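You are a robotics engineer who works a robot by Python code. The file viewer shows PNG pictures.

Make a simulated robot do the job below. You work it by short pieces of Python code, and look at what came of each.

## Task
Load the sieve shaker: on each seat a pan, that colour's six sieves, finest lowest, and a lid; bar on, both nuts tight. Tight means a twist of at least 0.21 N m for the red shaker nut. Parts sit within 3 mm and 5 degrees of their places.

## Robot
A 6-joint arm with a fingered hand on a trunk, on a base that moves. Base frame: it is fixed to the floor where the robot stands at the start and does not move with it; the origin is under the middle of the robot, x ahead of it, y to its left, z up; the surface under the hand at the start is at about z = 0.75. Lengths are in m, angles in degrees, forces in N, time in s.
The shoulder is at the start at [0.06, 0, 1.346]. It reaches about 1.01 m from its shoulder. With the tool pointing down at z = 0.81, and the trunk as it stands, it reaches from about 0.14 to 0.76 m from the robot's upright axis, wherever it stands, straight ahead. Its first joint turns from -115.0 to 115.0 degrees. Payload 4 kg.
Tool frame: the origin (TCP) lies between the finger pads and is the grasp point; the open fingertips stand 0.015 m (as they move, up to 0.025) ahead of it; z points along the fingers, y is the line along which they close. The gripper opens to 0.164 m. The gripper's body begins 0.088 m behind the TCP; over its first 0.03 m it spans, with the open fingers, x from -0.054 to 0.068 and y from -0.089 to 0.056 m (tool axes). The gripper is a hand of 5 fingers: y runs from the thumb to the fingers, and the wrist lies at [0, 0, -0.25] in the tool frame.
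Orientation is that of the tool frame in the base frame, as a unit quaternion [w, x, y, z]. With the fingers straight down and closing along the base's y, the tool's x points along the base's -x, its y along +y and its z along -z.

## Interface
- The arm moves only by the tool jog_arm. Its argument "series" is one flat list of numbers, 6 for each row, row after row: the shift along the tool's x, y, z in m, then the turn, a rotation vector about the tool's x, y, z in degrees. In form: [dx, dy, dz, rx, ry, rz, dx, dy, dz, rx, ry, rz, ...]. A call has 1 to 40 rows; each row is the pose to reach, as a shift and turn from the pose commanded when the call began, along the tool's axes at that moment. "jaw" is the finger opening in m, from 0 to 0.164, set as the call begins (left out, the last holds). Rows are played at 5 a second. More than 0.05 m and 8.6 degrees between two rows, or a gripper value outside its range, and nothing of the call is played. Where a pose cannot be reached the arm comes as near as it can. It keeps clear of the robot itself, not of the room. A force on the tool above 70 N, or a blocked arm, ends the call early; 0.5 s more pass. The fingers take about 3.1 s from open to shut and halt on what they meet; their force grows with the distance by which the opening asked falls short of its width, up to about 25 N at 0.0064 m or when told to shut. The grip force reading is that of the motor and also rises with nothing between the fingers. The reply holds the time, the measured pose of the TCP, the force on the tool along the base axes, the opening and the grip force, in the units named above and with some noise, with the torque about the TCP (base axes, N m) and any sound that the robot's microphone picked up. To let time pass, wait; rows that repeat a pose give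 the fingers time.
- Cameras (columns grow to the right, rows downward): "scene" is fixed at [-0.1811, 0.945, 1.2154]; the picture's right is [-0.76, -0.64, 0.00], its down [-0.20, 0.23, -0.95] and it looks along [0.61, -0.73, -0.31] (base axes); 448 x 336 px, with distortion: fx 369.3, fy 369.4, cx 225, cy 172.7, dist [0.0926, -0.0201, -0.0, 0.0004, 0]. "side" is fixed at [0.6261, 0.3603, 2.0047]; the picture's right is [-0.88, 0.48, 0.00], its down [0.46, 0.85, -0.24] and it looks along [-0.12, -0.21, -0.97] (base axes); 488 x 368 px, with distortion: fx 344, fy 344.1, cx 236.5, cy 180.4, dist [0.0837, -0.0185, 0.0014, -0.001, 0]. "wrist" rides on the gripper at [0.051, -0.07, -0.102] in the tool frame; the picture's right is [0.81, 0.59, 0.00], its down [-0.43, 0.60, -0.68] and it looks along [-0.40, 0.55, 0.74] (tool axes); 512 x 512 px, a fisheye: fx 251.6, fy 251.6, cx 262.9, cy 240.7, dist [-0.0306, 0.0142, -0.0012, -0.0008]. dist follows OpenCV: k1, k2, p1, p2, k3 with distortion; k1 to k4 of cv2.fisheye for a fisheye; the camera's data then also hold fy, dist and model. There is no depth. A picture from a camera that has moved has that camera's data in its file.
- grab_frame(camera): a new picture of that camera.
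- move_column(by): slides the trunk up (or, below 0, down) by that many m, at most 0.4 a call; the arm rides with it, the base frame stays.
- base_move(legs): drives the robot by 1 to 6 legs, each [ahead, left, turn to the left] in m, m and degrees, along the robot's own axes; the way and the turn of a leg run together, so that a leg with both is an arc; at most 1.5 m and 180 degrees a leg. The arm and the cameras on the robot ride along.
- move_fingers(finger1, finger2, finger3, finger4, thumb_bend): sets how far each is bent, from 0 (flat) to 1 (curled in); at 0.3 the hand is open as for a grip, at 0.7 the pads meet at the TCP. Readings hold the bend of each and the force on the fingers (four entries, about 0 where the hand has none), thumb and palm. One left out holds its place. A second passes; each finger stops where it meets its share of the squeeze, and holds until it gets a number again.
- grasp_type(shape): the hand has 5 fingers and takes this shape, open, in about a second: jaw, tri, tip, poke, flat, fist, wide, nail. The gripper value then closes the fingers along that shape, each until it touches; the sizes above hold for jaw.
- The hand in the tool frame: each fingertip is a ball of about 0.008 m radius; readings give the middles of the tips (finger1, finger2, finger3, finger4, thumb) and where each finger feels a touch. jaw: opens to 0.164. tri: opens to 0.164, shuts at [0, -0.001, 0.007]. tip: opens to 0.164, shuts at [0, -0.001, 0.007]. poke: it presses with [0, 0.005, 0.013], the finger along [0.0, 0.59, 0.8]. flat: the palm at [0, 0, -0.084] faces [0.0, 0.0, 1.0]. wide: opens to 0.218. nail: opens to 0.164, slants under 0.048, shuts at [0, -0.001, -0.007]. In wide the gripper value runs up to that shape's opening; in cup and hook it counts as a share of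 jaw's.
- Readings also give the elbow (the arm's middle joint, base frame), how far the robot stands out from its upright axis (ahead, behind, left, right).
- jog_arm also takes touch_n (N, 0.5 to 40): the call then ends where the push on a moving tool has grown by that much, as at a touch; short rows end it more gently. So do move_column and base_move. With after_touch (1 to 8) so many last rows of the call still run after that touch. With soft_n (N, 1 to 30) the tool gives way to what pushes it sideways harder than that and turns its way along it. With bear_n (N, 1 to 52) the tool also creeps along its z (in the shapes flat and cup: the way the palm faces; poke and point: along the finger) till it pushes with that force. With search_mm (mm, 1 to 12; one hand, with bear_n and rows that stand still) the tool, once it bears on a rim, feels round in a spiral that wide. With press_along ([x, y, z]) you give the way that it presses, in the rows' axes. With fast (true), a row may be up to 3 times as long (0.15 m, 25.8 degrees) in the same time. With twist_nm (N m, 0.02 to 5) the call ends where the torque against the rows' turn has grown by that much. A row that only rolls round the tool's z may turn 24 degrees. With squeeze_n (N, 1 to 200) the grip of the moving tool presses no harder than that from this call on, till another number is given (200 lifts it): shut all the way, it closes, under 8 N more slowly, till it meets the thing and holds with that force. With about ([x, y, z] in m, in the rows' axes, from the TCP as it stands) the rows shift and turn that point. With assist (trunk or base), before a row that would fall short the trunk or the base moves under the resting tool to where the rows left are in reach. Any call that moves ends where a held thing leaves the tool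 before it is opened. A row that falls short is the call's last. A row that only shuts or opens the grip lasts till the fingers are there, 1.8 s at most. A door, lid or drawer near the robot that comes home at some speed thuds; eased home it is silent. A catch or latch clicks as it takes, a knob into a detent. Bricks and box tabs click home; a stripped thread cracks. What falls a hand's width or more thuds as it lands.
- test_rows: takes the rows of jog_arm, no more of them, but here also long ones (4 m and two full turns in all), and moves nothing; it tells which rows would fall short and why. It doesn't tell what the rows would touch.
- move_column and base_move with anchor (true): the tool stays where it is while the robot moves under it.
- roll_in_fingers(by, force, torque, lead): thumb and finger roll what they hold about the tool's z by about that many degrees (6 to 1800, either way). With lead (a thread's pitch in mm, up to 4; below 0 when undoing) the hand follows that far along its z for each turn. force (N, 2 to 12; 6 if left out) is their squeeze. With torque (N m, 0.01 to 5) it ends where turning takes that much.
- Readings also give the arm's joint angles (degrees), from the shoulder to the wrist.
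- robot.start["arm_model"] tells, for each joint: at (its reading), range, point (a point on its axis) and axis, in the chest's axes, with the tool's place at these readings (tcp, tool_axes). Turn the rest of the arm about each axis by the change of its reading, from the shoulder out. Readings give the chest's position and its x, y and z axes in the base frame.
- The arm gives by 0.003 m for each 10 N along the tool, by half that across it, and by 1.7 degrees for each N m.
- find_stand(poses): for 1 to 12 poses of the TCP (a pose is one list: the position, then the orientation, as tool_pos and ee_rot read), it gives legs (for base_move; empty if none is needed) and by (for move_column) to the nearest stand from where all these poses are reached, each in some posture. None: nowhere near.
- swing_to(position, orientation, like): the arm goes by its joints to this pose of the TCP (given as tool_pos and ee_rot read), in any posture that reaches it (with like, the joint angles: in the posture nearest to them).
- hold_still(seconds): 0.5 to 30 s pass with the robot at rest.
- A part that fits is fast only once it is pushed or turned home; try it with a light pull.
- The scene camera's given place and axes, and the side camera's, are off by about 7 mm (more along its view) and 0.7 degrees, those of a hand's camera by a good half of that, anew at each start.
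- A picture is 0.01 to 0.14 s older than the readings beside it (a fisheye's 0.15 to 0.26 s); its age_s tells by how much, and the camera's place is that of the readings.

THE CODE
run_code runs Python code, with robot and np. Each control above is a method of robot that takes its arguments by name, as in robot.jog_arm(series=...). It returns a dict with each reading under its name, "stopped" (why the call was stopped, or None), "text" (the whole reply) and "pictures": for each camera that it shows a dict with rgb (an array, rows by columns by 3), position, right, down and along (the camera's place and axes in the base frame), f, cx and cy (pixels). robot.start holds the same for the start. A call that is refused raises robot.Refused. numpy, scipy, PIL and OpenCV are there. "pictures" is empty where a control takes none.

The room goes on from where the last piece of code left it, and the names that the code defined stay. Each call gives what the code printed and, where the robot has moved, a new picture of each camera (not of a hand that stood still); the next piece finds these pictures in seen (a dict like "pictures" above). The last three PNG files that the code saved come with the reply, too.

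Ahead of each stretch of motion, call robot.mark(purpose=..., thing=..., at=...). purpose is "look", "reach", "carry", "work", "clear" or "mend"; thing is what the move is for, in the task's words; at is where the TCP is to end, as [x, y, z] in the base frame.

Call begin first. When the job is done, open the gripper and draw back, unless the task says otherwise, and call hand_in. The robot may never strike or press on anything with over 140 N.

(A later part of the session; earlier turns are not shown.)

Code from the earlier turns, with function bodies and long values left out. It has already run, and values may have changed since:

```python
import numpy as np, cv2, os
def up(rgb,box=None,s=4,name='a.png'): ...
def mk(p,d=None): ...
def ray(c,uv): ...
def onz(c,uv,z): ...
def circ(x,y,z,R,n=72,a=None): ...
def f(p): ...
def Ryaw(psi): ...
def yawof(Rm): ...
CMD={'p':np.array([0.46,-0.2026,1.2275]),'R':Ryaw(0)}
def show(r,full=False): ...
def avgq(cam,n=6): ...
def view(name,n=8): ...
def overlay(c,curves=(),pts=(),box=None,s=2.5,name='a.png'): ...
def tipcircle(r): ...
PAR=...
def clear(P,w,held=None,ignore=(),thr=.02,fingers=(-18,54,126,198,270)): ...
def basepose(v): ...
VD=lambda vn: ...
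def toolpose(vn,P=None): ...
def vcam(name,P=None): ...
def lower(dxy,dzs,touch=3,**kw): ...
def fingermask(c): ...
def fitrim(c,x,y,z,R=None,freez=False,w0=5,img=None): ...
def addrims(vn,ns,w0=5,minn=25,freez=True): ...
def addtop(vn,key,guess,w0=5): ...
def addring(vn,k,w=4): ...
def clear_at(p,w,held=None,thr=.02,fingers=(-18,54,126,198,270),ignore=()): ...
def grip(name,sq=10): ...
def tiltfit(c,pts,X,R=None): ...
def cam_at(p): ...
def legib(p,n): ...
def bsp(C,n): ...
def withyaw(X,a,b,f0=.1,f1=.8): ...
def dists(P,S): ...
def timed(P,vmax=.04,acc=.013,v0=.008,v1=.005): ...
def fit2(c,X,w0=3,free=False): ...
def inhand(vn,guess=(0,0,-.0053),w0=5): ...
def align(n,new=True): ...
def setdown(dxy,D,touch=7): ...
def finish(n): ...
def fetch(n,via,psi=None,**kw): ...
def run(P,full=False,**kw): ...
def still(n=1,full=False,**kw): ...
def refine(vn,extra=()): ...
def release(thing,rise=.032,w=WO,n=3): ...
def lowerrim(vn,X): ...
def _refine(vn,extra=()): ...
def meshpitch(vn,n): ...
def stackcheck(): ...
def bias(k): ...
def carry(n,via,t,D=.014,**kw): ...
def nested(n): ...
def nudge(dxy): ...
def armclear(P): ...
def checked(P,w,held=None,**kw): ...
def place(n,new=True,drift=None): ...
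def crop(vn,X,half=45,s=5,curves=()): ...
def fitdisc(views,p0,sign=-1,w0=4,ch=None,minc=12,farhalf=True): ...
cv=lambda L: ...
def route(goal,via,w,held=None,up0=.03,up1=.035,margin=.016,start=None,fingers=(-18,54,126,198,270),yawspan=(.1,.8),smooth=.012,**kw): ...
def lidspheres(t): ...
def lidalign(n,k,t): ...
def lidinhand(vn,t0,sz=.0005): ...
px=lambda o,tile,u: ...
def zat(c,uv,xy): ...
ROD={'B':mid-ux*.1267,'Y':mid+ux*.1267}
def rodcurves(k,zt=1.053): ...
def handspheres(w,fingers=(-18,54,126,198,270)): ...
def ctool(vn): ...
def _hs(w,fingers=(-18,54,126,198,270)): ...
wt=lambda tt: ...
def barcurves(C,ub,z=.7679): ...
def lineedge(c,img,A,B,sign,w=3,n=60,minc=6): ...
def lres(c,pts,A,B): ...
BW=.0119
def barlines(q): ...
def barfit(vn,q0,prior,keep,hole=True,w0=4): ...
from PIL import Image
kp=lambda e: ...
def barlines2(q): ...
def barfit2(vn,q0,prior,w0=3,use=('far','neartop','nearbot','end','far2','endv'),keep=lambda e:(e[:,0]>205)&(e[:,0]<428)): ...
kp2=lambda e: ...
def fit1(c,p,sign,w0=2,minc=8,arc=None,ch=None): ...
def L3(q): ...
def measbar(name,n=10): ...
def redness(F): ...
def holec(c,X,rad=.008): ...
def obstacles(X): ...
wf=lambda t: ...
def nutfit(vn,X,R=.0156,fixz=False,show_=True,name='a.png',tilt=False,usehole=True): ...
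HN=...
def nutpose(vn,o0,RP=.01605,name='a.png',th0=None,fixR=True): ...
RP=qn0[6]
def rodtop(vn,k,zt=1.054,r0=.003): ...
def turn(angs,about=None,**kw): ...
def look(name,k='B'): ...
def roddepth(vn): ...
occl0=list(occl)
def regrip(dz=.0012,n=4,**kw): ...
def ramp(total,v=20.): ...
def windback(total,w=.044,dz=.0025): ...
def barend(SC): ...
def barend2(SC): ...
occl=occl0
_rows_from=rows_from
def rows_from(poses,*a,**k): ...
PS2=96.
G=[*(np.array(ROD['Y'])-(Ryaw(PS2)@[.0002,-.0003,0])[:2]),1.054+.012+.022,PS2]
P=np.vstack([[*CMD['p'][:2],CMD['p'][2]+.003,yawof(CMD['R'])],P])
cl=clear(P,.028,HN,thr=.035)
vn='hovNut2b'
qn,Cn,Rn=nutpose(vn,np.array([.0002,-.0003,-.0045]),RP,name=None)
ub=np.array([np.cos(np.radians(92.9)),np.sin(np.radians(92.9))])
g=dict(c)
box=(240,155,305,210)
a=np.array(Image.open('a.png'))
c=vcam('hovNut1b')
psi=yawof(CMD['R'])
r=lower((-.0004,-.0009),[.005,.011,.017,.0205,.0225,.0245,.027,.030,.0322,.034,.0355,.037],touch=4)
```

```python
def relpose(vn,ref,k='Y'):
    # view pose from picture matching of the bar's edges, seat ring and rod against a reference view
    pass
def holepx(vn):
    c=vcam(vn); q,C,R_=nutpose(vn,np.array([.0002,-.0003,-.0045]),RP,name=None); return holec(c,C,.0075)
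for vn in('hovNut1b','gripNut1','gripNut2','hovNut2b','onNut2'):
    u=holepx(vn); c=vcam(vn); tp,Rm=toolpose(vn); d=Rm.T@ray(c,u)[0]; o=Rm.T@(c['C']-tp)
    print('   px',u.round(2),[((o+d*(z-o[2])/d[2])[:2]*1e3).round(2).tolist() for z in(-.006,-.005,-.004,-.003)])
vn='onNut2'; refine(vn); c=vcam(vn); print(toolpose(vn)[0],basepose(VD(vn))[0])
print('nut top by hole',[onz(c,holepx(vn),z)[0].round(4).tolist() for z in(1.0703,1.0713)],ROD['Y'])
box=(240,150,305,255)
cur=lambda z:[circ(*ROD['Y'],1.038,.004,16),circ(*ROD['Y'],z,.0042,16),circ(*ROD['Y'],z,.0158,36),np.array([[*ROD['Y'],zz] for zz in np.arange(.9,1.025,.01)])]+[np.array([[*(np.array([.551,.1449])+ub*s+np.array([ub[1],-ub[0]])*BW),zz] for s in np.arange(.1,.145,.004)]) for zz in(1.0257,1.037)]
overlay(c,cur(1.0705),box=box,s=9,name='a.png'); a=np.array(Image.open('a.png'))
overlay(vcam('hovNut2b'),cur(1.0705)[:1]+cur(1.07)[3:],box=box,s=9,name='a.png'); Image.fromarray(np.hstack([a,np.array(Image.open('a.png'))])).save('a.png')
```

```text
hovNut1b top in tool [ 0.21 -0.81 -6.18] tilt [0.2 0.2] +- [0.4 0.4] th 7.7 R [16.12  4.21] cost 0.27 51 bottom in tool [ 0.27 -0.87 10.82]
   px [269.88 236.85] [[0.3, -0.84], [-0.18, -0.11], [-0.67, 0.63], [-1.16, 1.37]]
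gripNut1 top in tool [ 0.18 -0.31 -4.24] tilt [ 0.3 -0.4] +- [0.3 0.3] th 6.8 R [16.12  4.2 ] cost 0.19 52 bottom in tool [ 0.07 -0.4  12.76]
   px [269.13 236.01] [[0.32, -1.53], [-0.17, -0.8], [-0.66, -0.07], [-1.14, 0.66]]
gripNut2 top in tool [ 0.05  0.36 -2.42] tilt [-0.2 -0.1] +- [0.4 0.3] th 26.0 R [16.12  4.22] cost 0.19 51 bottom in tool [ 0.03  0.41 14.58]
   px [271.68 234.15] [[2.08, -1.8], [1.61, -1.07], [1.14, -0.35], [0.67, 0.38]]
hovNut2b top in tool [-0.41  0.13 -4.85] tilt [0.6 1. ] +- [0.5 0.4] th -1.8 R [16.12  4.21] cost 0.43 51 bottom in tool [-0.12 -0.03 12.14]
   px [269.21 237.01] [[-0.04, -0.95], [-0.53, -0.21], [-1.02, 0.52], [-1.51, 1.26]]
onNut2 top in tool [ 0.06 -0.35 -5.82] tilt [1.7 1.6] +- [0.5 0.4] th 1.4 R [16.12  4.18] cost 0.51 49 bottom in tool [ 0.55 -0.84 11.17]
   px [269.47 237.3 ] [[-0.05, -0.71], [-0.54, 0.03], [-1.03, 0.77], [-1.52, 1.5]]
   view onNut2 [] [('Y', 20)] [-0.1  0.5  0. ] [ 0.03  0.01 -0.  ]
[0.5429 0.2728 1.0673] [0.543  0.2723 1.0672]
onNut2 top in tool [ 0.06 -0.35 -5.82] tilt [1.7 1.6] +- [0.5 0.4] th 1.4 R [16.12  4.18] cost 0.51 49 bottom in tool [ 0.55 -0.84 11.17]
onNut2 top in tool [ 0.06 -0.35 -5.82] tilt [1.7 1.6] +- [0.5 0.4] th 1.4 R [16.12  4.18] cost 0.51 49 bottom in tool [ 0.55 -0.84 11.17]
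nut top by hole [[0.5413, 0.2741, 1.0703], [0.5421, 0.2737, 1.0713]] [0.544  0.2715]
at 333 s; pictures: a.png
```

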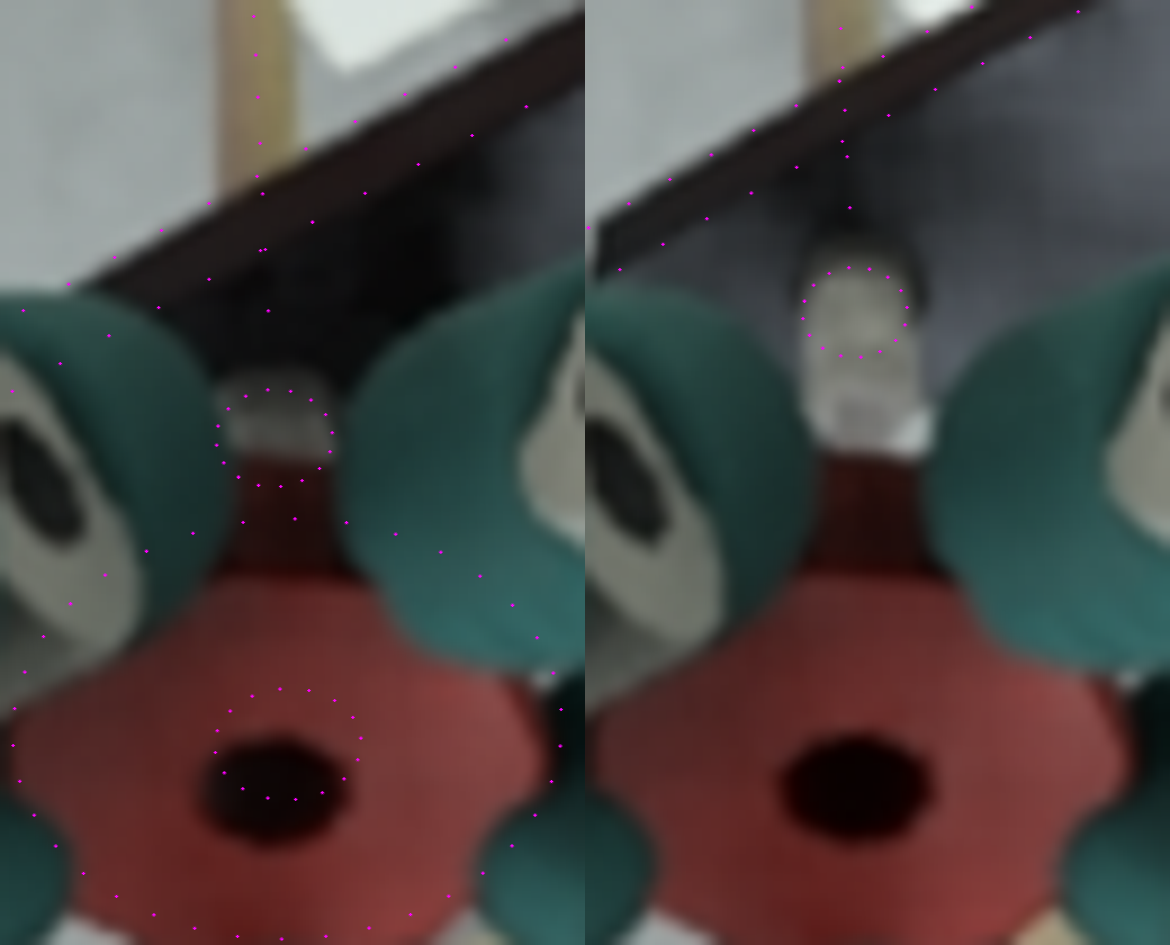

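```python
psi=yawof(CMD['R'])
r=lower((.0010,-.0016),[-.0003,-.0002,.0012,.0028,.0045,.007,.0095,.0115,.013,.0145,.016,.0175],touch=4); CMD['R']=Ryaw(psi)
print(r['text'][-200:])
q,C=look('onNut2b'); roddepth('onNut2b'); print(barend2(VD('onNut2b')['scene']))
```

```text
t 335.6 stop stopped in row 10: the force on the tool changed by as much as was asked; the commanded pose now lies on the row's line, as far along as the tool got p [0.5448, 0.2696, 1.0548] yaw 95.91 tilt [-0.01  0.16] F [2.2, 1.8, 0.1] M [0.1, -0.02, -0.03] w 0.0264 g 21.8
   off aim mm [ 0.9 -1.6  5. ]
   went [  1.9  -3.2 -12.5]
0013], [0.0, 1.0, -0.0015], [0.0013, 0.0015, 1.0]]
stopped in row 10: the force on the tool changed by as much as was asked; the commanded pose now lies on the row's line, as far along as the tool got
onNut2b top in tool [-0.34 -0.04 -4.98] tilt [0.7 0.2] +- [0.4 0.4] th -1.6 R [16.12  4.22] cost 0.43 50 bottom in tool [-0.29 -0.24 12.02]
   nut top world [0.5449 0.2709 1.0598]
onNut2b top in tool [-0.34 -0.04 -4.98] tilt [0.7 0.2] +- [0.4 0.4] th -1.6 R [16.12  4.22] cost 0.43 50 bottom in tool [-0.29 -0.24 12.02]
   rod top below nut top: 4.10 mm contrast 50.944077
[0.43, -4.4, 0.45, -0.12]
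at 336 s; pictures: scene, wrist, side, a.png, b.png
```

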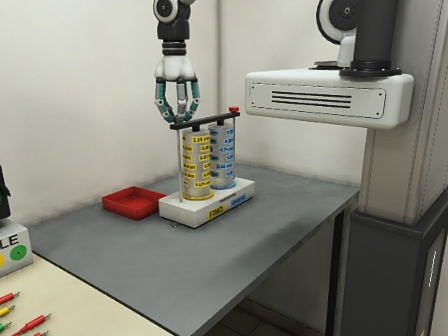

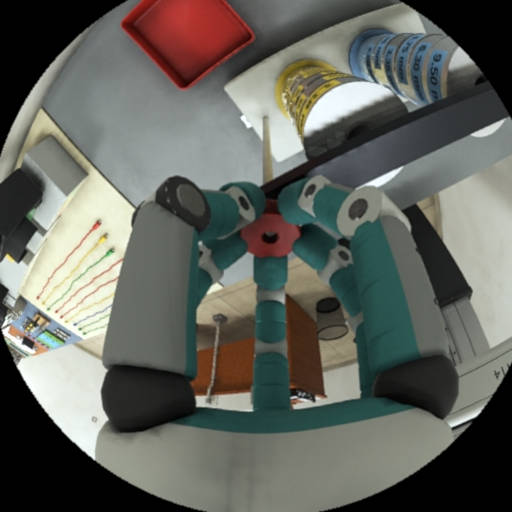

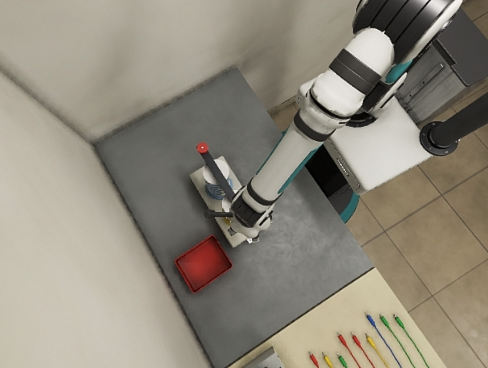

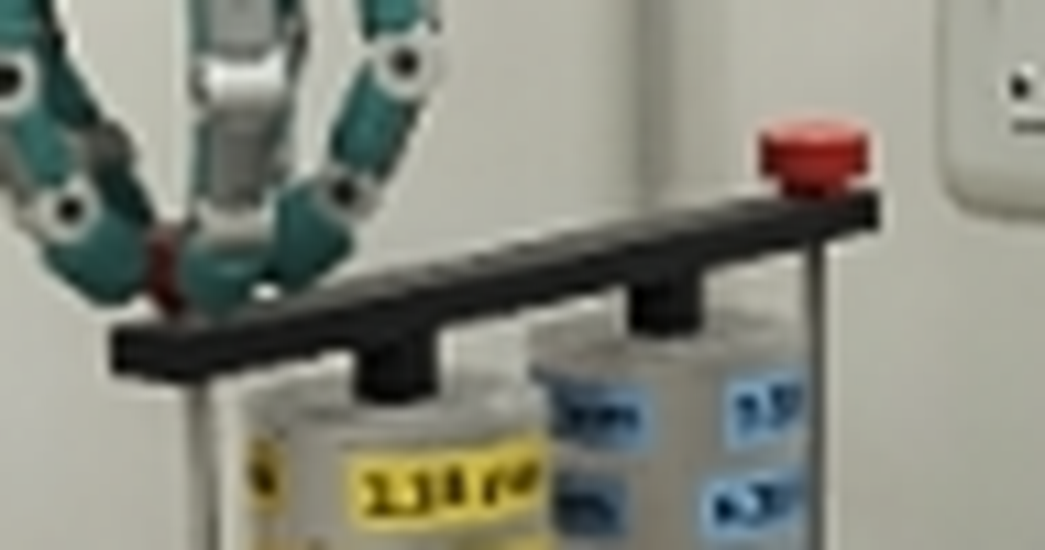

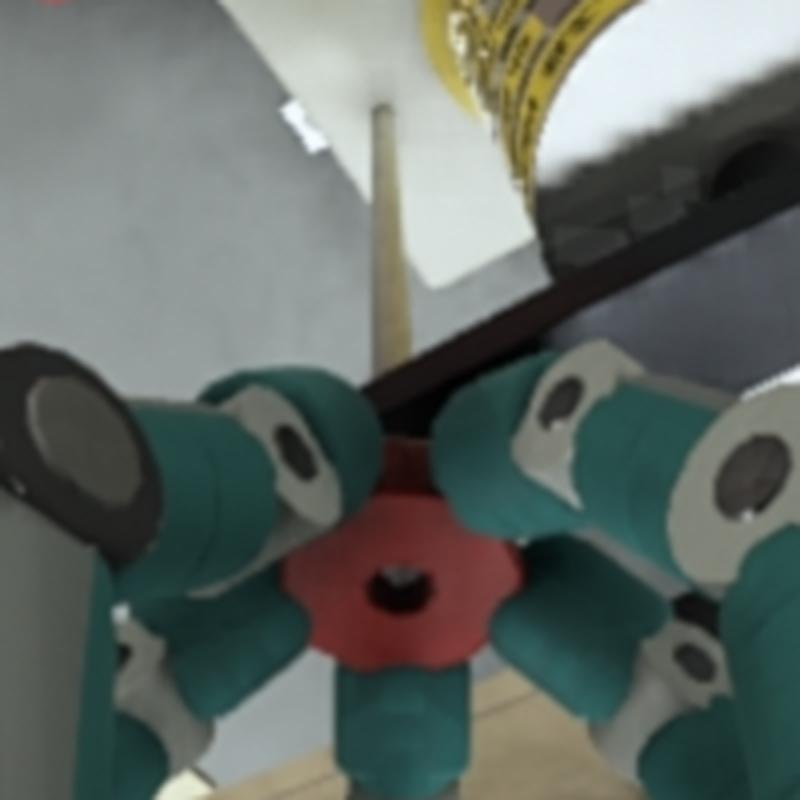

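```python
robot.mark(purpose='work',thing='second red nut',at=[float(ROD['Y'][0]),float(ROD['Y'][1]),1.049])
r=turn(ramp(333,21),about=[-.0002,-.0003,0],bear_n=4,twist_nm=.16)
look('u1'); roddepth('u1'); print(barend2(VD('u1')['scene']))
```

```text
t 340.7 stop None p [0.5452, 0.2702, 1.0541] yaw 122.77 tilt [-0.15  0.21] F [2.2, 2.4, 3.1] M [0.01, -0.05, 0.04] w 0.027 g 21.9
finger forces: [20.2, 17.0, 23.8, 24.4, 23.4, 0.0]
fingertips: [[0.0182, -0.0059, 0.0065], [0.0109, 0.016, 0.0059], [-0.0116, 0.0166, 0.0057], [-0.0187, -0.0061, 0.0065], [-0.0004, -0.02, 0.0076]]
touch: [[0.0143, -0.0029, 0.0063], [0.009, 0.0126, 0.0065], [-0.01, 0.0123, 0.0052], [-0.0148, -0.0036, 0.006], [-0.0011, -0.0167, 0.0061]]
joint angles: [-18.7, 15.9, 0.0, 127.8, 0.1, 36.4, 165.8]
joints allow a turn about the tool's z of: [0.0, -330.0]
   turned 333.3 moved [ 0.4  0.6 -0.7]
u1 top in tool [-0.3  -0.05 -5.13] tilt [0.1 0.2] +- [0.5 0.4] th -3.8 R [16.12  4.27] cost 0.37 50 bottom in tool [-0.22 -0.07 11.87]
   nut top world [0.5448 0.2708 1.0594]
u1 top in tool [-0.3  -0.05 -5.13] tilt [0.1 0.2] +- [0.5 0.4] th -3.8 R [16.12  4.27] cost 0.37 50 bottom in tool [-0.22 -0.07 11.87]
   rod top below nut top: 3.00 mm contrast 108.93295
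[0.44, -3.11, 0.45, -0.12]
at 341 s; pictures: scene, wrist, side, a.png, b.png
```

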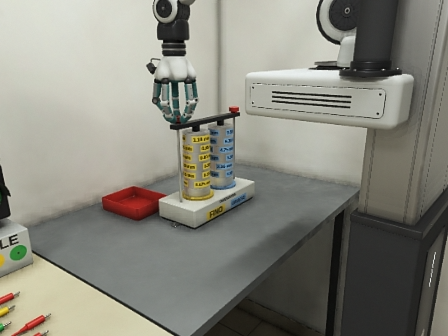

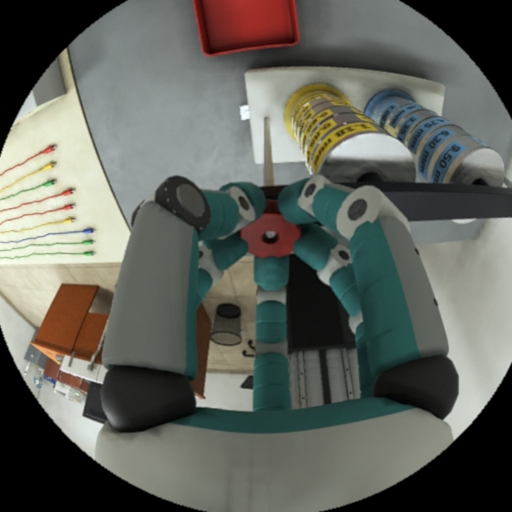

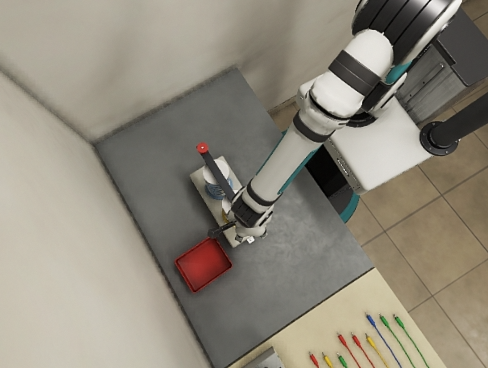

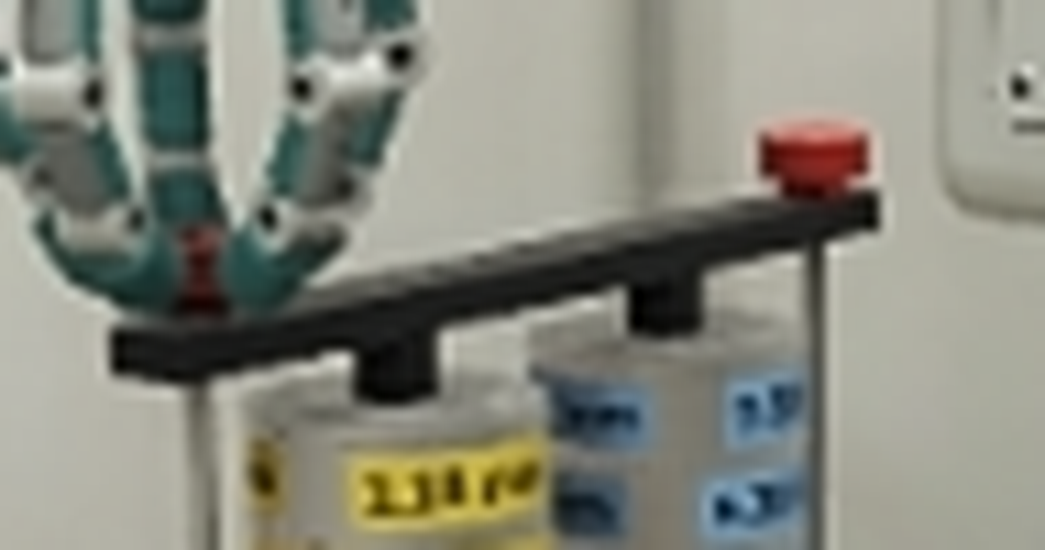

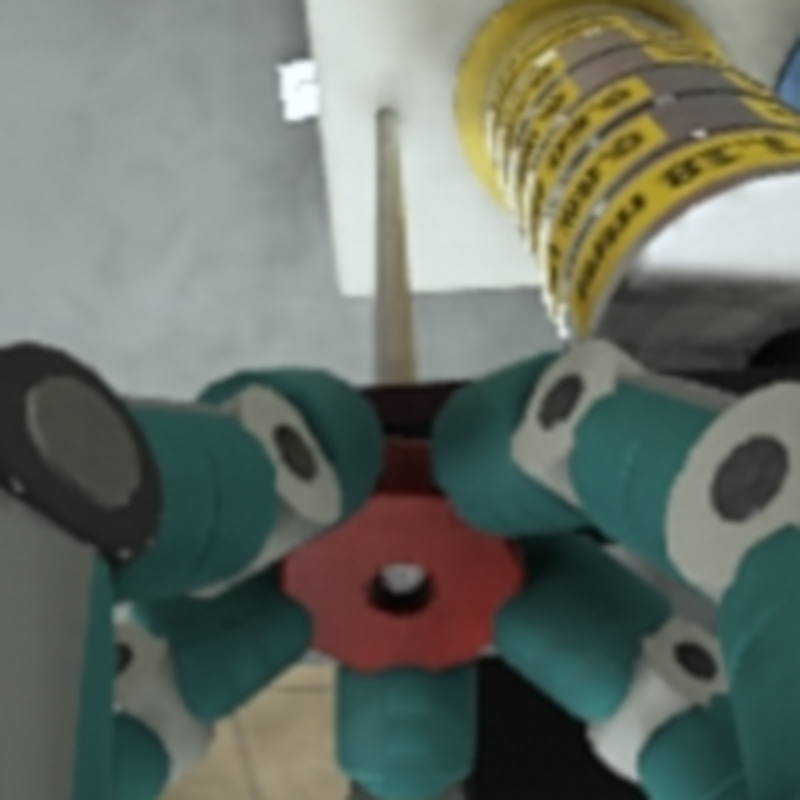

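```python
def cycle(nb,nt,total,v,dzb,ztarget=-.004,twist=.16,back=333):
    global occl
    r=windback(back,dz=dzb); assert r['stopped'] is None
    occl=[]; view(nb,8); q,C,R_=nutpose(nb,np.array([0,0,-.004]),RP,name=None); occl=occl0
    d=np.array([q[0]-.0002,q[1]+.0003,0.])*.8; d[2]=np.clip(q[2]-ztarget,-.002,.002); assert abs(d).max()<.004
    r=robot.jog_arm(series=[float(x) for x in [*d,0,0,0]]*4,jaw=0); show(r); print('    shift',(d*1e3).round(1),r['finger forces'])
    r=turn(ramp(total,v),about=[0,-.0003,0],bear_n=2.5,twist_nm=twist)
    look(nt); dd=roddepth(nt); print(barend2(VD(nt)['scene'])); return r,dd
r,dd=cycle('c1','u2',333,21,.0002)
assert r['stopped'] is None and dd<.0026
r,dd=cycle('c2','u3',333,21,.0018)
```

```text
t 346.6 stop None p [0.5441, 0.2696, 1.051] yaw 96.16 tilt [-0.17  0.15] F [0.9, -0.4, -0.3] M [0.0, 0.02, 0.01] w 0.0436 g 0.1
   J -167.1 [0.1, 0.0, 0.1, 0.0, 0.0, 0.1]
c1 top in tool [-1.45  1.11 -5.05] tilt [-0.9 -0.8] +- [0.3 0.2] th -0.8 R [16.12  4.3 ] cost 0.25 115 bottom in tool [-1.69  1.38 11.95]
t 348.7 stop None p [0.5434, 0.2707, 1.0528] yaw 96.08 tilt [-0.25  0.07] F [3.2, 1.0, -0.7] M [0.02, -0.04, 0.02] w 0.0268 g 22.8
    shift [-1.3  1.1 -1. ] [15.3, 15.4, 14.7, 15.5, 17.8, 0.0]
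t 353.7 stop None p [0.5436, 0.2699, 1.0516] yaw 122.87 tilt [-0.12 -0.46] F [2.8, 1.6, 2.1] M [-0.02, -0.07, 0.02] w 0.0265 g 21.9
finger forces: [20.6, 21.0, 19.6, 20.6, 22.8, 0.0]
fingertips: [[0.0191, -0.0059, 0.0057], [0.0121, 0.0162, 0.0053], [-0.0101, 0.0151, 0.0042], [-0.02, -0.0068, 0.0052], [0.0001, -0.0206, 0.0059]]
touch: [[0.0147, -0.0042, 0.0061], [0.008, 0.0129, 0.0065], [-0.0077, 0.0118, 0.0049], [-0.015, -0.0055, 0.005], [0.0013, -0.0159, 0.006]]
joint angles: [-19.0, 15.8, 0.0, 128.4, -0.2, 35.4, 166.2]
joints allow a turn about the tool's z of: [0.0, -330.0]
   turned 333.1 moved [ 0.2 -0.8 -1.2]
u2 top in tool [ 0.84 -0.85 -6.27] tilt [-0.1  0.4] +- [0.4 0.3] th 30.3 R [16.12  4.31] cost 0.21 53 bottom in tool [ 0.95 -0.83 10.73]
   nut top world [0.545  0.271  1.0577]
u2 top in tool [ 0.84 -0.85 -6.27] tilt [-0.1  0.4] +- [0.4 0.3] th 30.3 R [16.12  4.31] cost 0.21 53 bottom in tool [ 0.95 -0.83 10.73]
   rod top below nut top: 1.90 mm contrast 190.02428
[0.44, -4.01, 0.45, -0.12]
t 358.6 stop None p [0.5424, 0.2711, 1.0519] yaw 96.32 tilt [0.08 0.09] F [0.6, 0.0, -0.2] M [-0.01, -0.01, 0.03] w 0.0454 g 0.0
   J -167.3 [0.1, 0.1, 0.0, 0.1, 0.1, 0.0]
c2 top in tool [ 0.41 -2.07 -4.8 ] tilt [-0.3 -0.2] +- [0.2 0.2] th 2.9 R [16.12  4.43] cost 0.17 111 bottom in tool [ 0.34 -2.   12.2 ]
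t 360.1 stop None p [0.5444, 0.2714, 1.0523] yaw 96.16 tilt [-0.09  0.24] F [-0.1, 0.1, 0.1] M [0.05, -0.02, -0.05] w 0.0271 g 15.3
    shift [ 0.2 -1.4 -0.8] [12.9, 13.4, 14.0, 14.9, 14.0, 0.0]
t 365.1 stop None p [0.5437, 0.271, 1.0492] yaw 122.77 tilt [0.16 0.3 ] F [0.6, 0.9, 1.8] M [-0.02, -0.02, 0.04] w 0.0274 g 21.8
finger forces: [19.0, 17.1, 20.8, 20.5, 19.3, 0.0]
fingertips: [[0.0199, -0.0061, 0.0062], [0.0113, 0.0145, 0.0061], [-0.0109, 0.017, 0.0058], [-0.0191, -0.0057, 0.0059], [0.0003, -0.0214, 0.0058]]
touch: [[0.0147, -0.0039, 0.0058], [0.0079, 0.0108, 0.0064], [-0.0091, 0.0128, 0.0066], [-0.0147, -0.0051, 0.0054], [-0.0013, -0.0166, 0.0064]]
joint angles: [-18.7, 16.2, 0.0, 128.0, 0.5, 35.8, 165.5]
joints allow a turn about the tool's z of: [0.0, -330.0]
   turned 332.8 moved [-0.7 -0.4 -3.1]
u3 top in tool [ 0.64 -1.09 -5.75] tilt [-0.2  1. ] +- [0.4 0.4] th 1.9 R [16.12  4.48] cost 0.39 50 bottom in tool [ 0.94 -1.05 11.24]
   nut top world [0.5456 0.271  1.0558]
u3 top in tool [ 0.64 -1.09 -5.75] tilt [-0.2  1. ] +- [0.4 0.4] th 1.9 R [16.12  4.48] cost 0.39 50 bottom in tool [ 0.94 -1.05 11.24]
   rod top below nut top: 1.00 mm contrast 195.52316
[0.43, -3.58, 0.45, -0.12]
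at 365 s; pictures: scene, wrist, side, a.png, b.png
```

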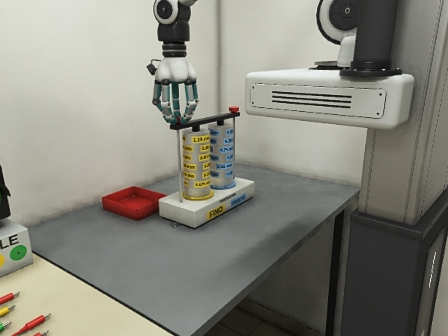

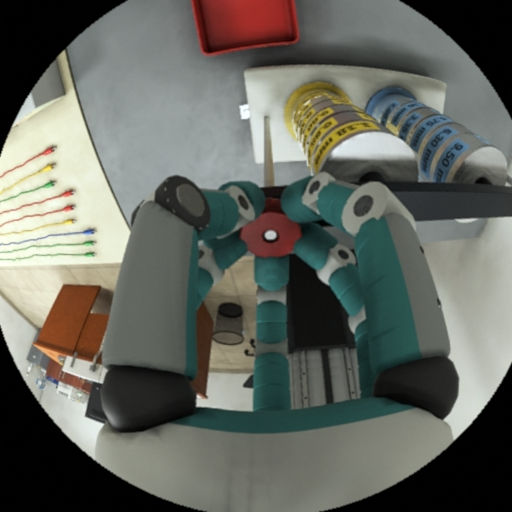

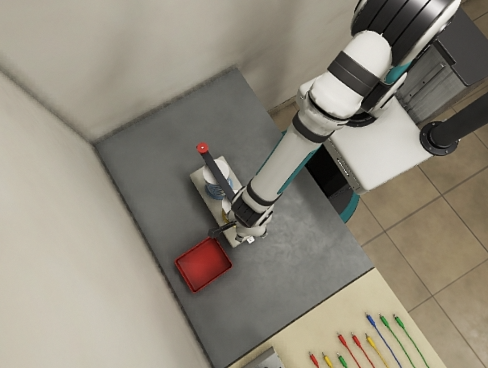

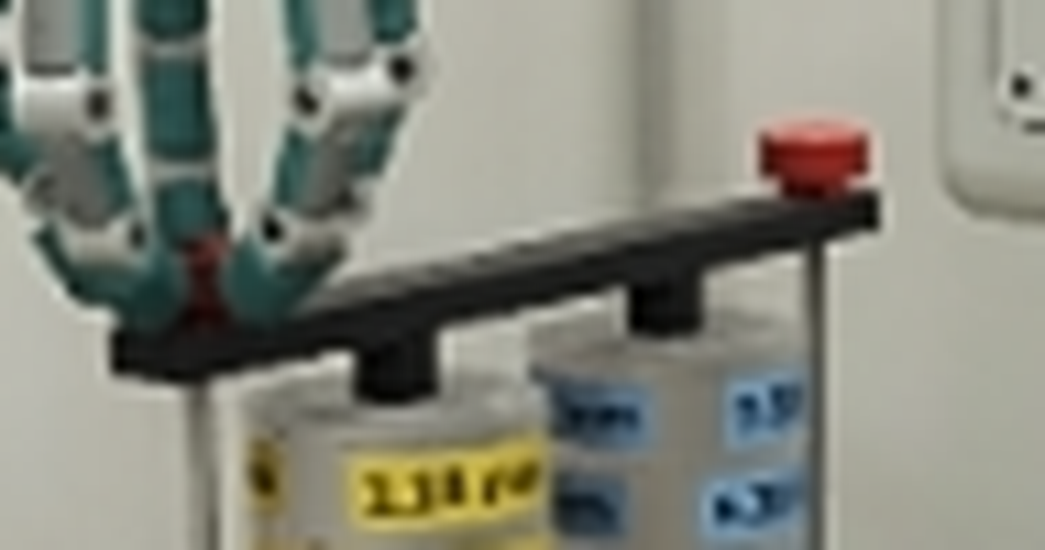

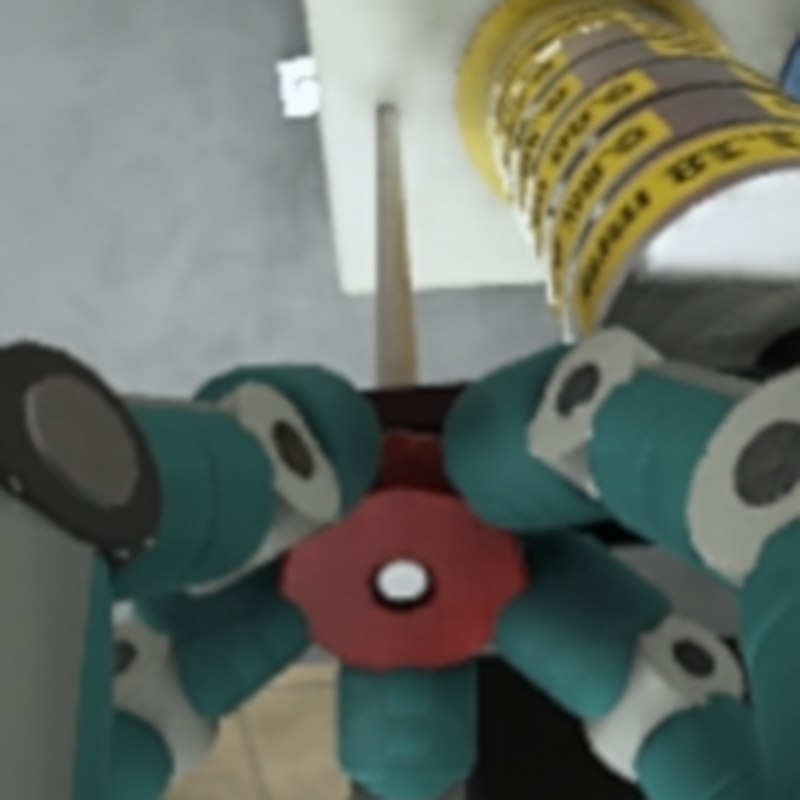

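```python
_ramp=ramp
def ramp(total,v):
    if np.ndim(v): return np.cumsum(v)
    return _ramp(total,v)
inc=[8,15]+[20]*6+[15,11]+[8]*20+[4]; print(sum(inc),len(inc))
r,dd=cycle('c3','u4',333,inc,.0026,twist=.2)
```

```text
333 31
t 370.6 stop None p [0.543, 0.2706, 1.0522] yaw 96.32 tilt [ 0.09 -0.08] F [-1.3, -1.0, -0.3] M [-0.01, 0.01, 0.0] w 0.0431 g 0.0
   J -167.5 [0.0, 0.0, 0.0, 0.0, 0.0, 0.1]
c3 top in tool [-0.29  0.5  -2.27] tilt [-0.6 -0.1] +- [0.2 0.3] th 36.4 R [16.12  4.5 ] cost 0.26 118 bottom in tool [-0.31  0.69 14.73]
t 371.9 stop None p [0.543, 0.2712, 1.049] yaw 96.32 tilt [0.08 0.09] F [-0.1, 0.8, -0.3] M [-0.02, -0.02, 0.03] w 0.0254 g 22.2
    shift [-0.4  0.6  1.7] [16.3, 15.5, 15.7, 14.5, 17.0, 0.0]
t 378.9 stop None p [0.5441, 0.2721, 1.0481] yaw 123.13 tilt [-0.31 -0.09] F [1.3, 0.5, -0.3] M [-0.01, -0.03, 0.04] w 0.0251 g 21.8
finger forces: [23.4, 22.8, 20.2, 19.5, 25.2, 0.0]
fingertips: [[0.0189, -0.0057, 0.0062], [0.0119, 0.0159, 0.0065], [-0.0095, 0.0151, 0.0069], [-0.0197, -0.0063, 0.0061], [-0.0001, -0.0212, 0.0059]]
touch: [[0.0145, -0.0051, 0.006], [0.0107, 0.0107, 0.0066], [-0.0079, 0.0106, 0.0073], [-0.0153, -0.004, 0.0059], [0.0007, -0.0174, 0.0064]]
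joint angles: [-19.0, 16.3, 0.0, 128.3, -0.2, 35.2, 166.2]
joints allow a turn about the tool's z of: [0.0, -330.0]
   turned 333.6 moved [ 1.1  0.9 -0.9]
u4 top in tool [ 1.19 -1.49 -7.37] tilt [0.6 0.6] +- [0.4 0.3] th 33.1 R [16.12  4.58] cost 0.30 53 bottom in tool [ 1.37 -1.67  9.63]
   nut top world [0.5461 0.2717 1.0555]
u4 top in tool [ 1.19 -1.49 -7.37] tilt [0.6 0.6] +- [0.4 0.3] th 33.1 R [16.12  4.58] cost 0.30 53 bottom in tool [ 1.37 -1.67  9.63]
   rod top below nut top: -0.20 mm contrast 182.98225
[0.45, -1.15, 0.39, -0.13]
at 379 s; pictures: scene, wrist, side, a.png, b.png
```

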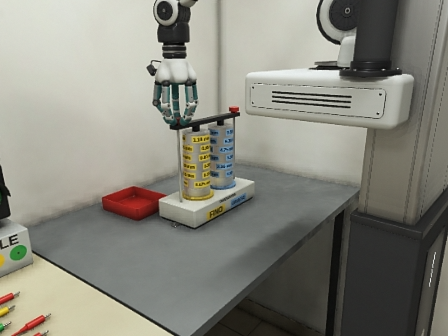

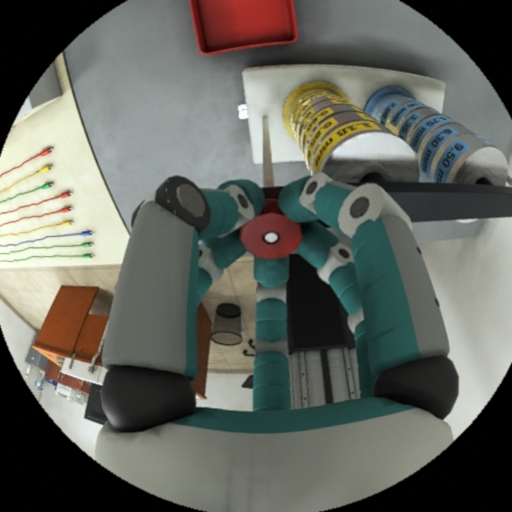

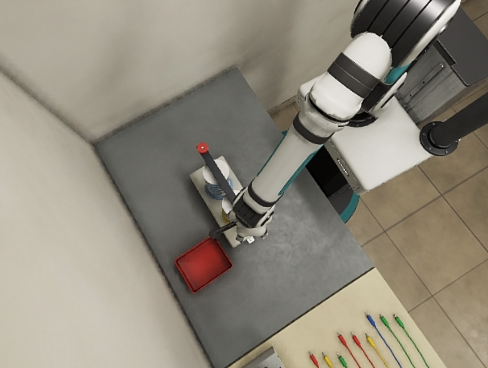

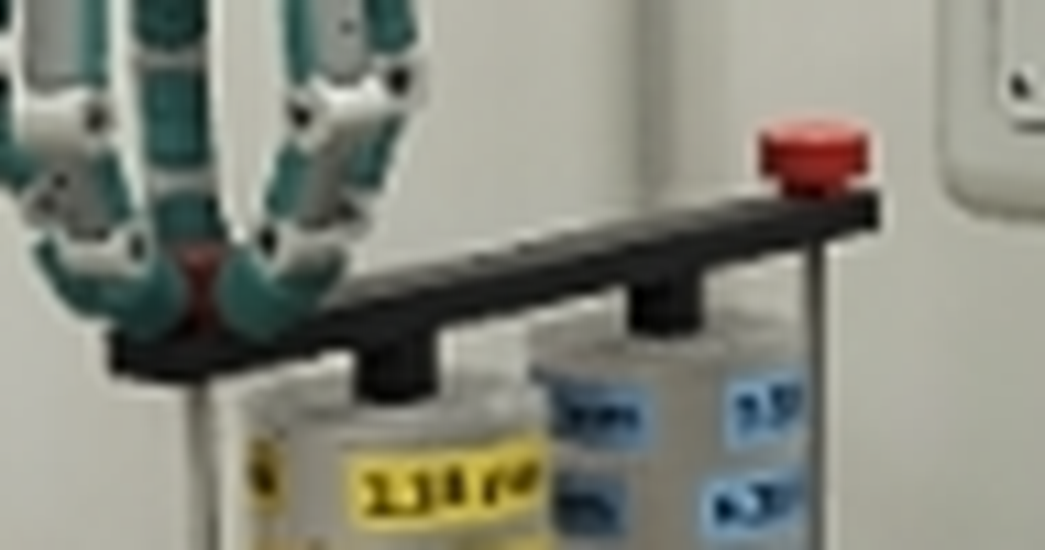

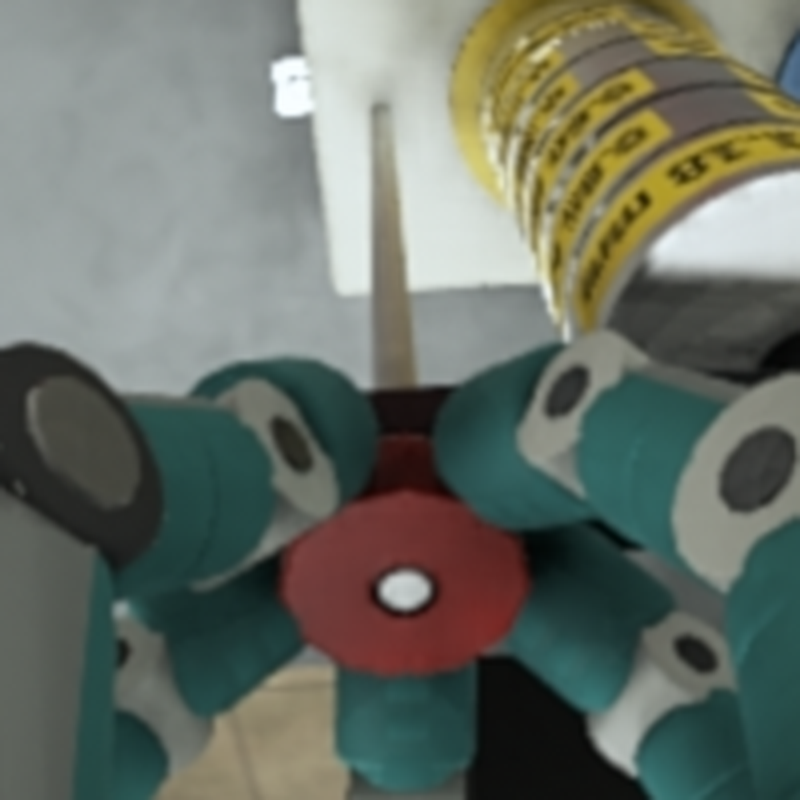

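```python
r,dd=cycle('c4','u5',200,[5.]*40,.003,ztarget=-.0036,twist=.27)
```

```text
t 383.7 stop None p [0.5414, 0.2713, 1.0507] yaw 96.32 tilt [-0.16 -0.01] F [0.5, 0.0, 0.6] M [-0.02, -0.01, 0.02] w 0.0449 g 0.0
   J -167.1 [0.1, 0.0, 0.0, 0.0, 0.0, 0.0]
c4 top in tool [ 0.63 -1.33 -3.09] tilt [-0.4  0.2] +- [0.2 0.2] th 6.0 R [16.12  4.58] cost 0.20 115 bottom in tool [ 0.68 -1.22 13.91]
t 386.4 stop None p [0.5428, 0.2717, 1.0496] yaw 96.08 tilt [-0.09  0.08] F [-1.8, 1.5, -0.3] M [0.04, -0.02, 0.0] w 0.0281 g 21.9
    shift [ 0.3 -0.8  0.5] [17.2, 17.6, 17.3, 19.1, 18.6, 0.0]
t 394.9 stop None p [0.5453, 0.2716, 1.0486] yaw -103.65 tilt [-0.05  0.25] F [1.5, -0.9, 3.2] M [0.01, 0.0, 0.15] w 0.0281 g 22.1
finger forces: [20.4, 19.3, 17.0, 23.1, 23.3, 0.0]
fingertips: [[0.0194, -0.0056, 0.0061], [0.0113, 0.0143, 0.0055], [-0.0101, 0.015, 0.0047], [-0.0194, -0.0068, 0.0062], [0.0, -0.0211, 0.0064]]
touch: [[0.0148, -0.0057, 0.0056], [0.0077, 0.0116, 0.0066], [-0.0076, 0.0119, 0.0045], [-0.0156, -0.0056, 0.0062], [-0.0003, -0.0163, 0.0059]]
joint angles: [-18.9, 16.7, 0.0, 127.7, -0.1, 35.7, 32.6]
joints allow a turn about the tool's z of: [140.0, -200.0]
   turned 199.7 moved [ 2.5 -0.1 -1. ]
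u5 top in tool [ 0.5  -1.14 -6.5 ] tilt [1.9 1.7] +- [0.5 0.5] th 7.7 R [16.12  4.44] cost 0.46 46 bottom in tool [ 1.   -1.7  10.49]
   nut top world [0.5443 0.2722 1.0544]
u5 top in tool [ 0.5  -1.14 -6.5 ] tilt [1.9 1.7] +- [0.5 0.5] th 7.7 R [16.12  4.44] cost 0.46 46 bottom in tool [ 1.   -1.7  10.49]
   rod top below nut top: -0.30 mm contrast 97.354836
[-0.38, -3.66, -0.11, -0.18]
at 395 s; pictures: scene, wrist, side, a.png, b.png
```

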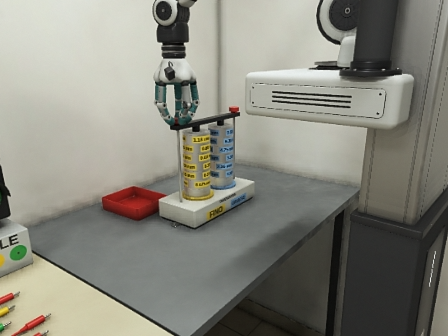

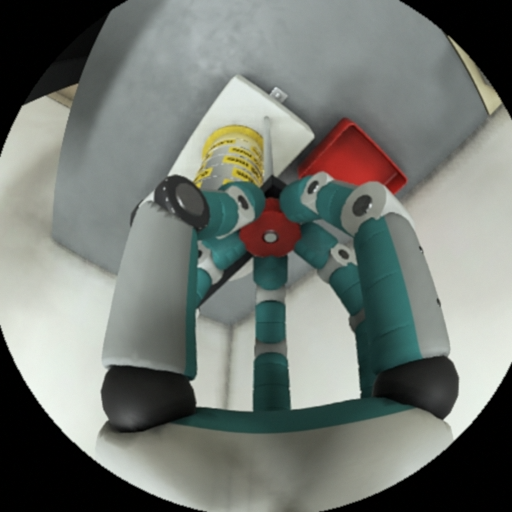

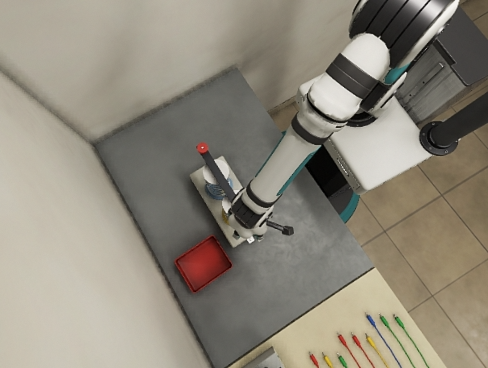

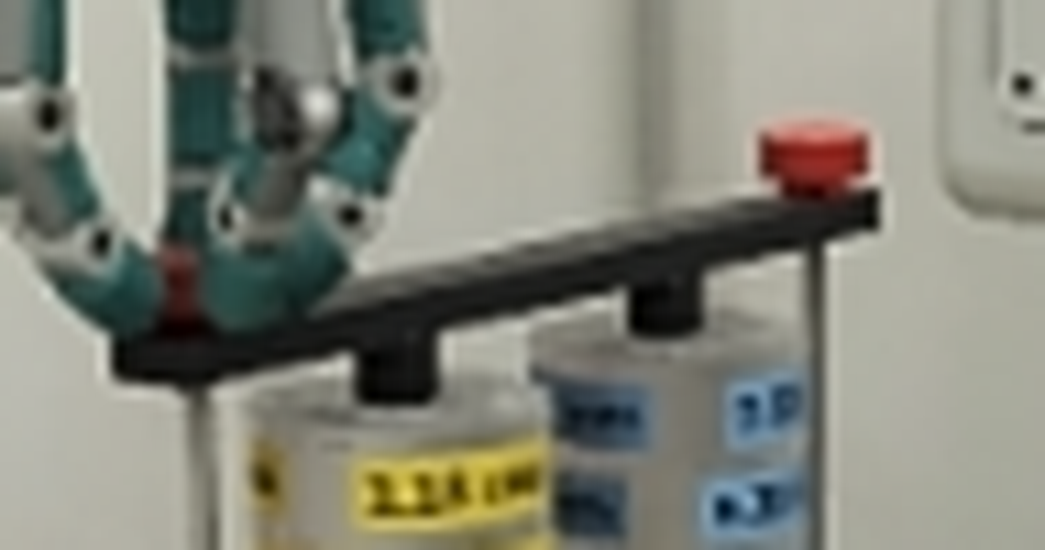

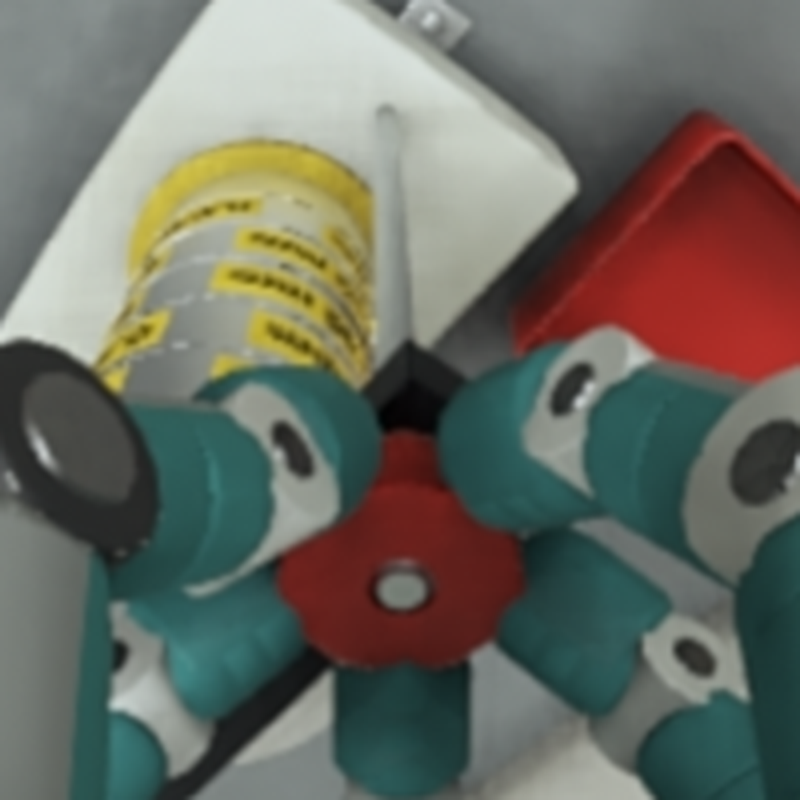

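```python
r=turn(np.cumsum([4.]*33),about=[0,-.0003,0],bear_n=2.5,twist_nm=.14)
look('u6'); print(barend2(VD('u6')['scene']))
```

```text
t 400.1 stop stopped in row 24: the torque grew by the amount asked; the commanded pose is now the measured one p [0.5438, 0.27, 1.047] yaw 168.98 tilt [-0.09  0.24] F [-0.9, -3.1, 0.5] M [0.02, -0.04, 0.24] w 0.0281 g 21.6
finger forces: [21.3, 19.6, 15.9, 23.6, 24.2, 0.1]
fingertips: [[0.0183, -0.0064, 0.0062], [0.0116, 0.0152, 0.0056], [-0.0101, 0.015, 0.0047], [-0.0194, -0.0068, 0.0062], [0.0, -0.0211, 0.0064]]
touch: [[0.0149, -0.0073, 0.0062], [0.008, 0.0125, 0.0061], [-0.0077, 0.0116, 0.0058], [-0.0155, -0.0068, 0.0062], [0.0, -0.0153, 0.0062]]
joint angles: [-18.8, 16.6, 0.0, 128.0, -0.1, 35.6, 120.0]
joints allow a turn about the tool's z of: [50.0, -290.0]
stopped in row 24: the torque grew by the amount asked; the commanded pose is now the measured one
   turned 87.4 moved [-1.5 -1.6 -1.6]
u6 top in tool [ 0.82 -1.53 -6.11] tilt [0.5 0.5] +- [0.4 0.4] th 35.2 R [16.12  4.7 ] cost 0.39 51 bottom in tool [ 0.97 -1.69 10.89]
   nut top world [0.5449 0.2719 1.0536]
[-0.83, -0.98, -0.37, -0.19]
at 400 s; pictures: scene, wrist, side, a.png, b.png
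```

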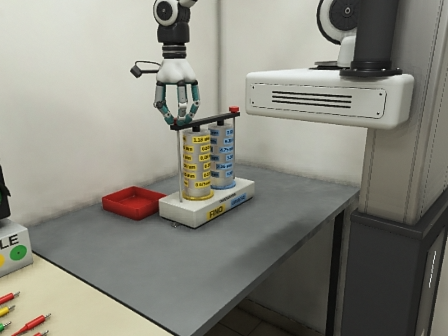

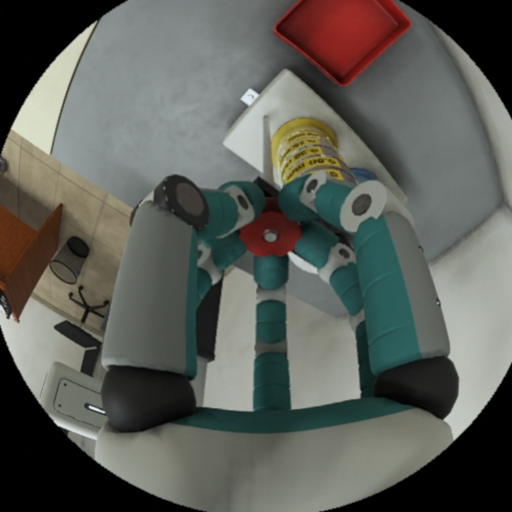

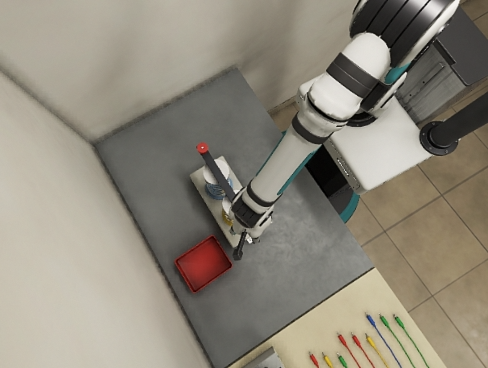

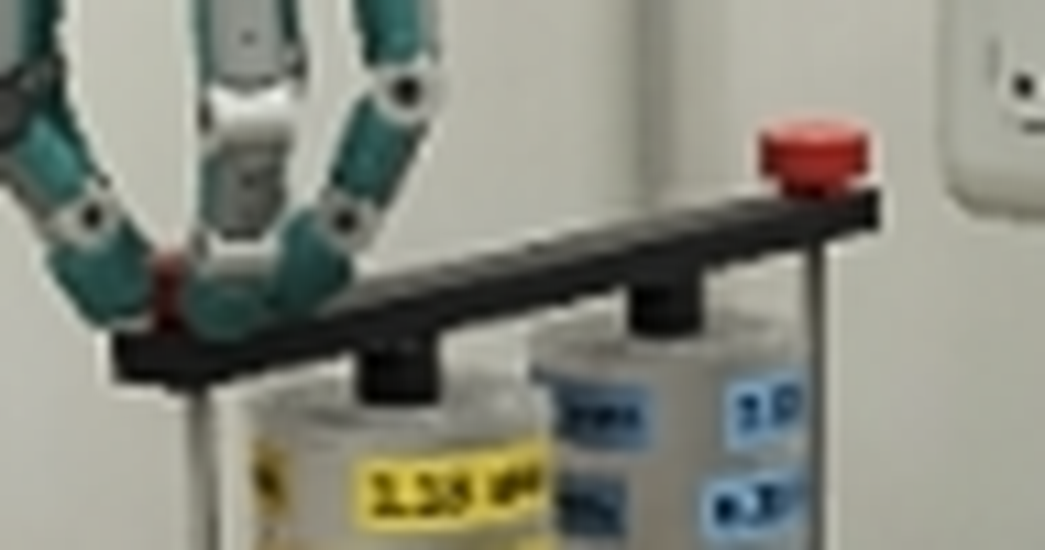

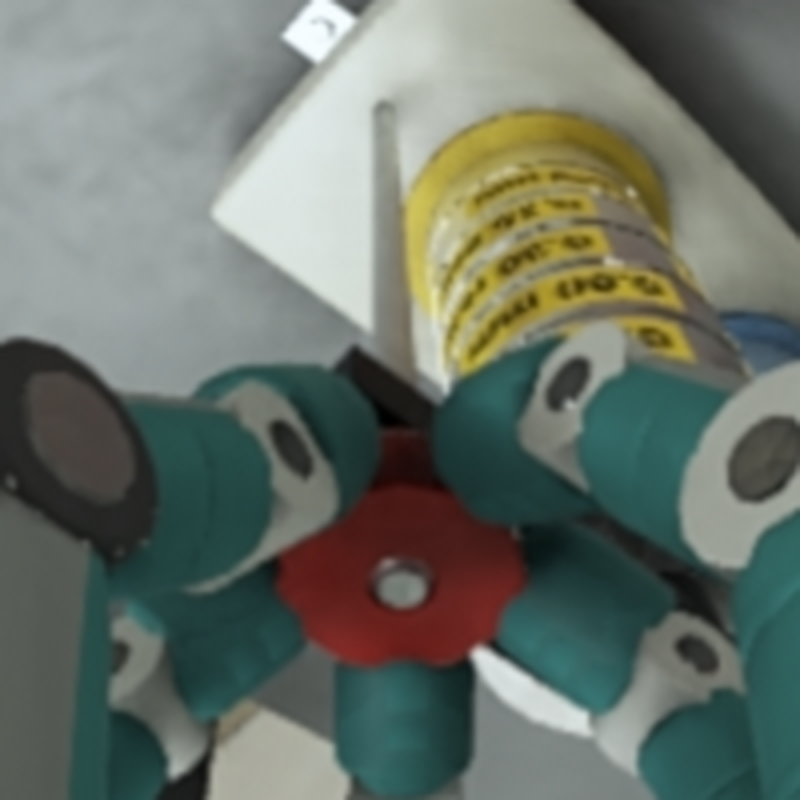

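```python
SC6=mk(avgq('scene',24),PAR['scene'])
box=(172,118,242,204)
Image.fromarray(np.hstack([np.array(Image.fromarray(s['rgb']).crop(box).resize((490,602),Image.LANCZOS)) for s in (VD('u4')['scene'],VD('u5')['scene'],SC6)])).save('a.png')
up(VD('u6')['cam']['rgb'],box=(250,100,400,290),s=5,name='b.png')
up(VD('u5')['cam']['rgb'],box=(160,100,310,290),s=5,name='c.png')
```

```text
at 400 s; pictures: a.png, b.png, c.png
```

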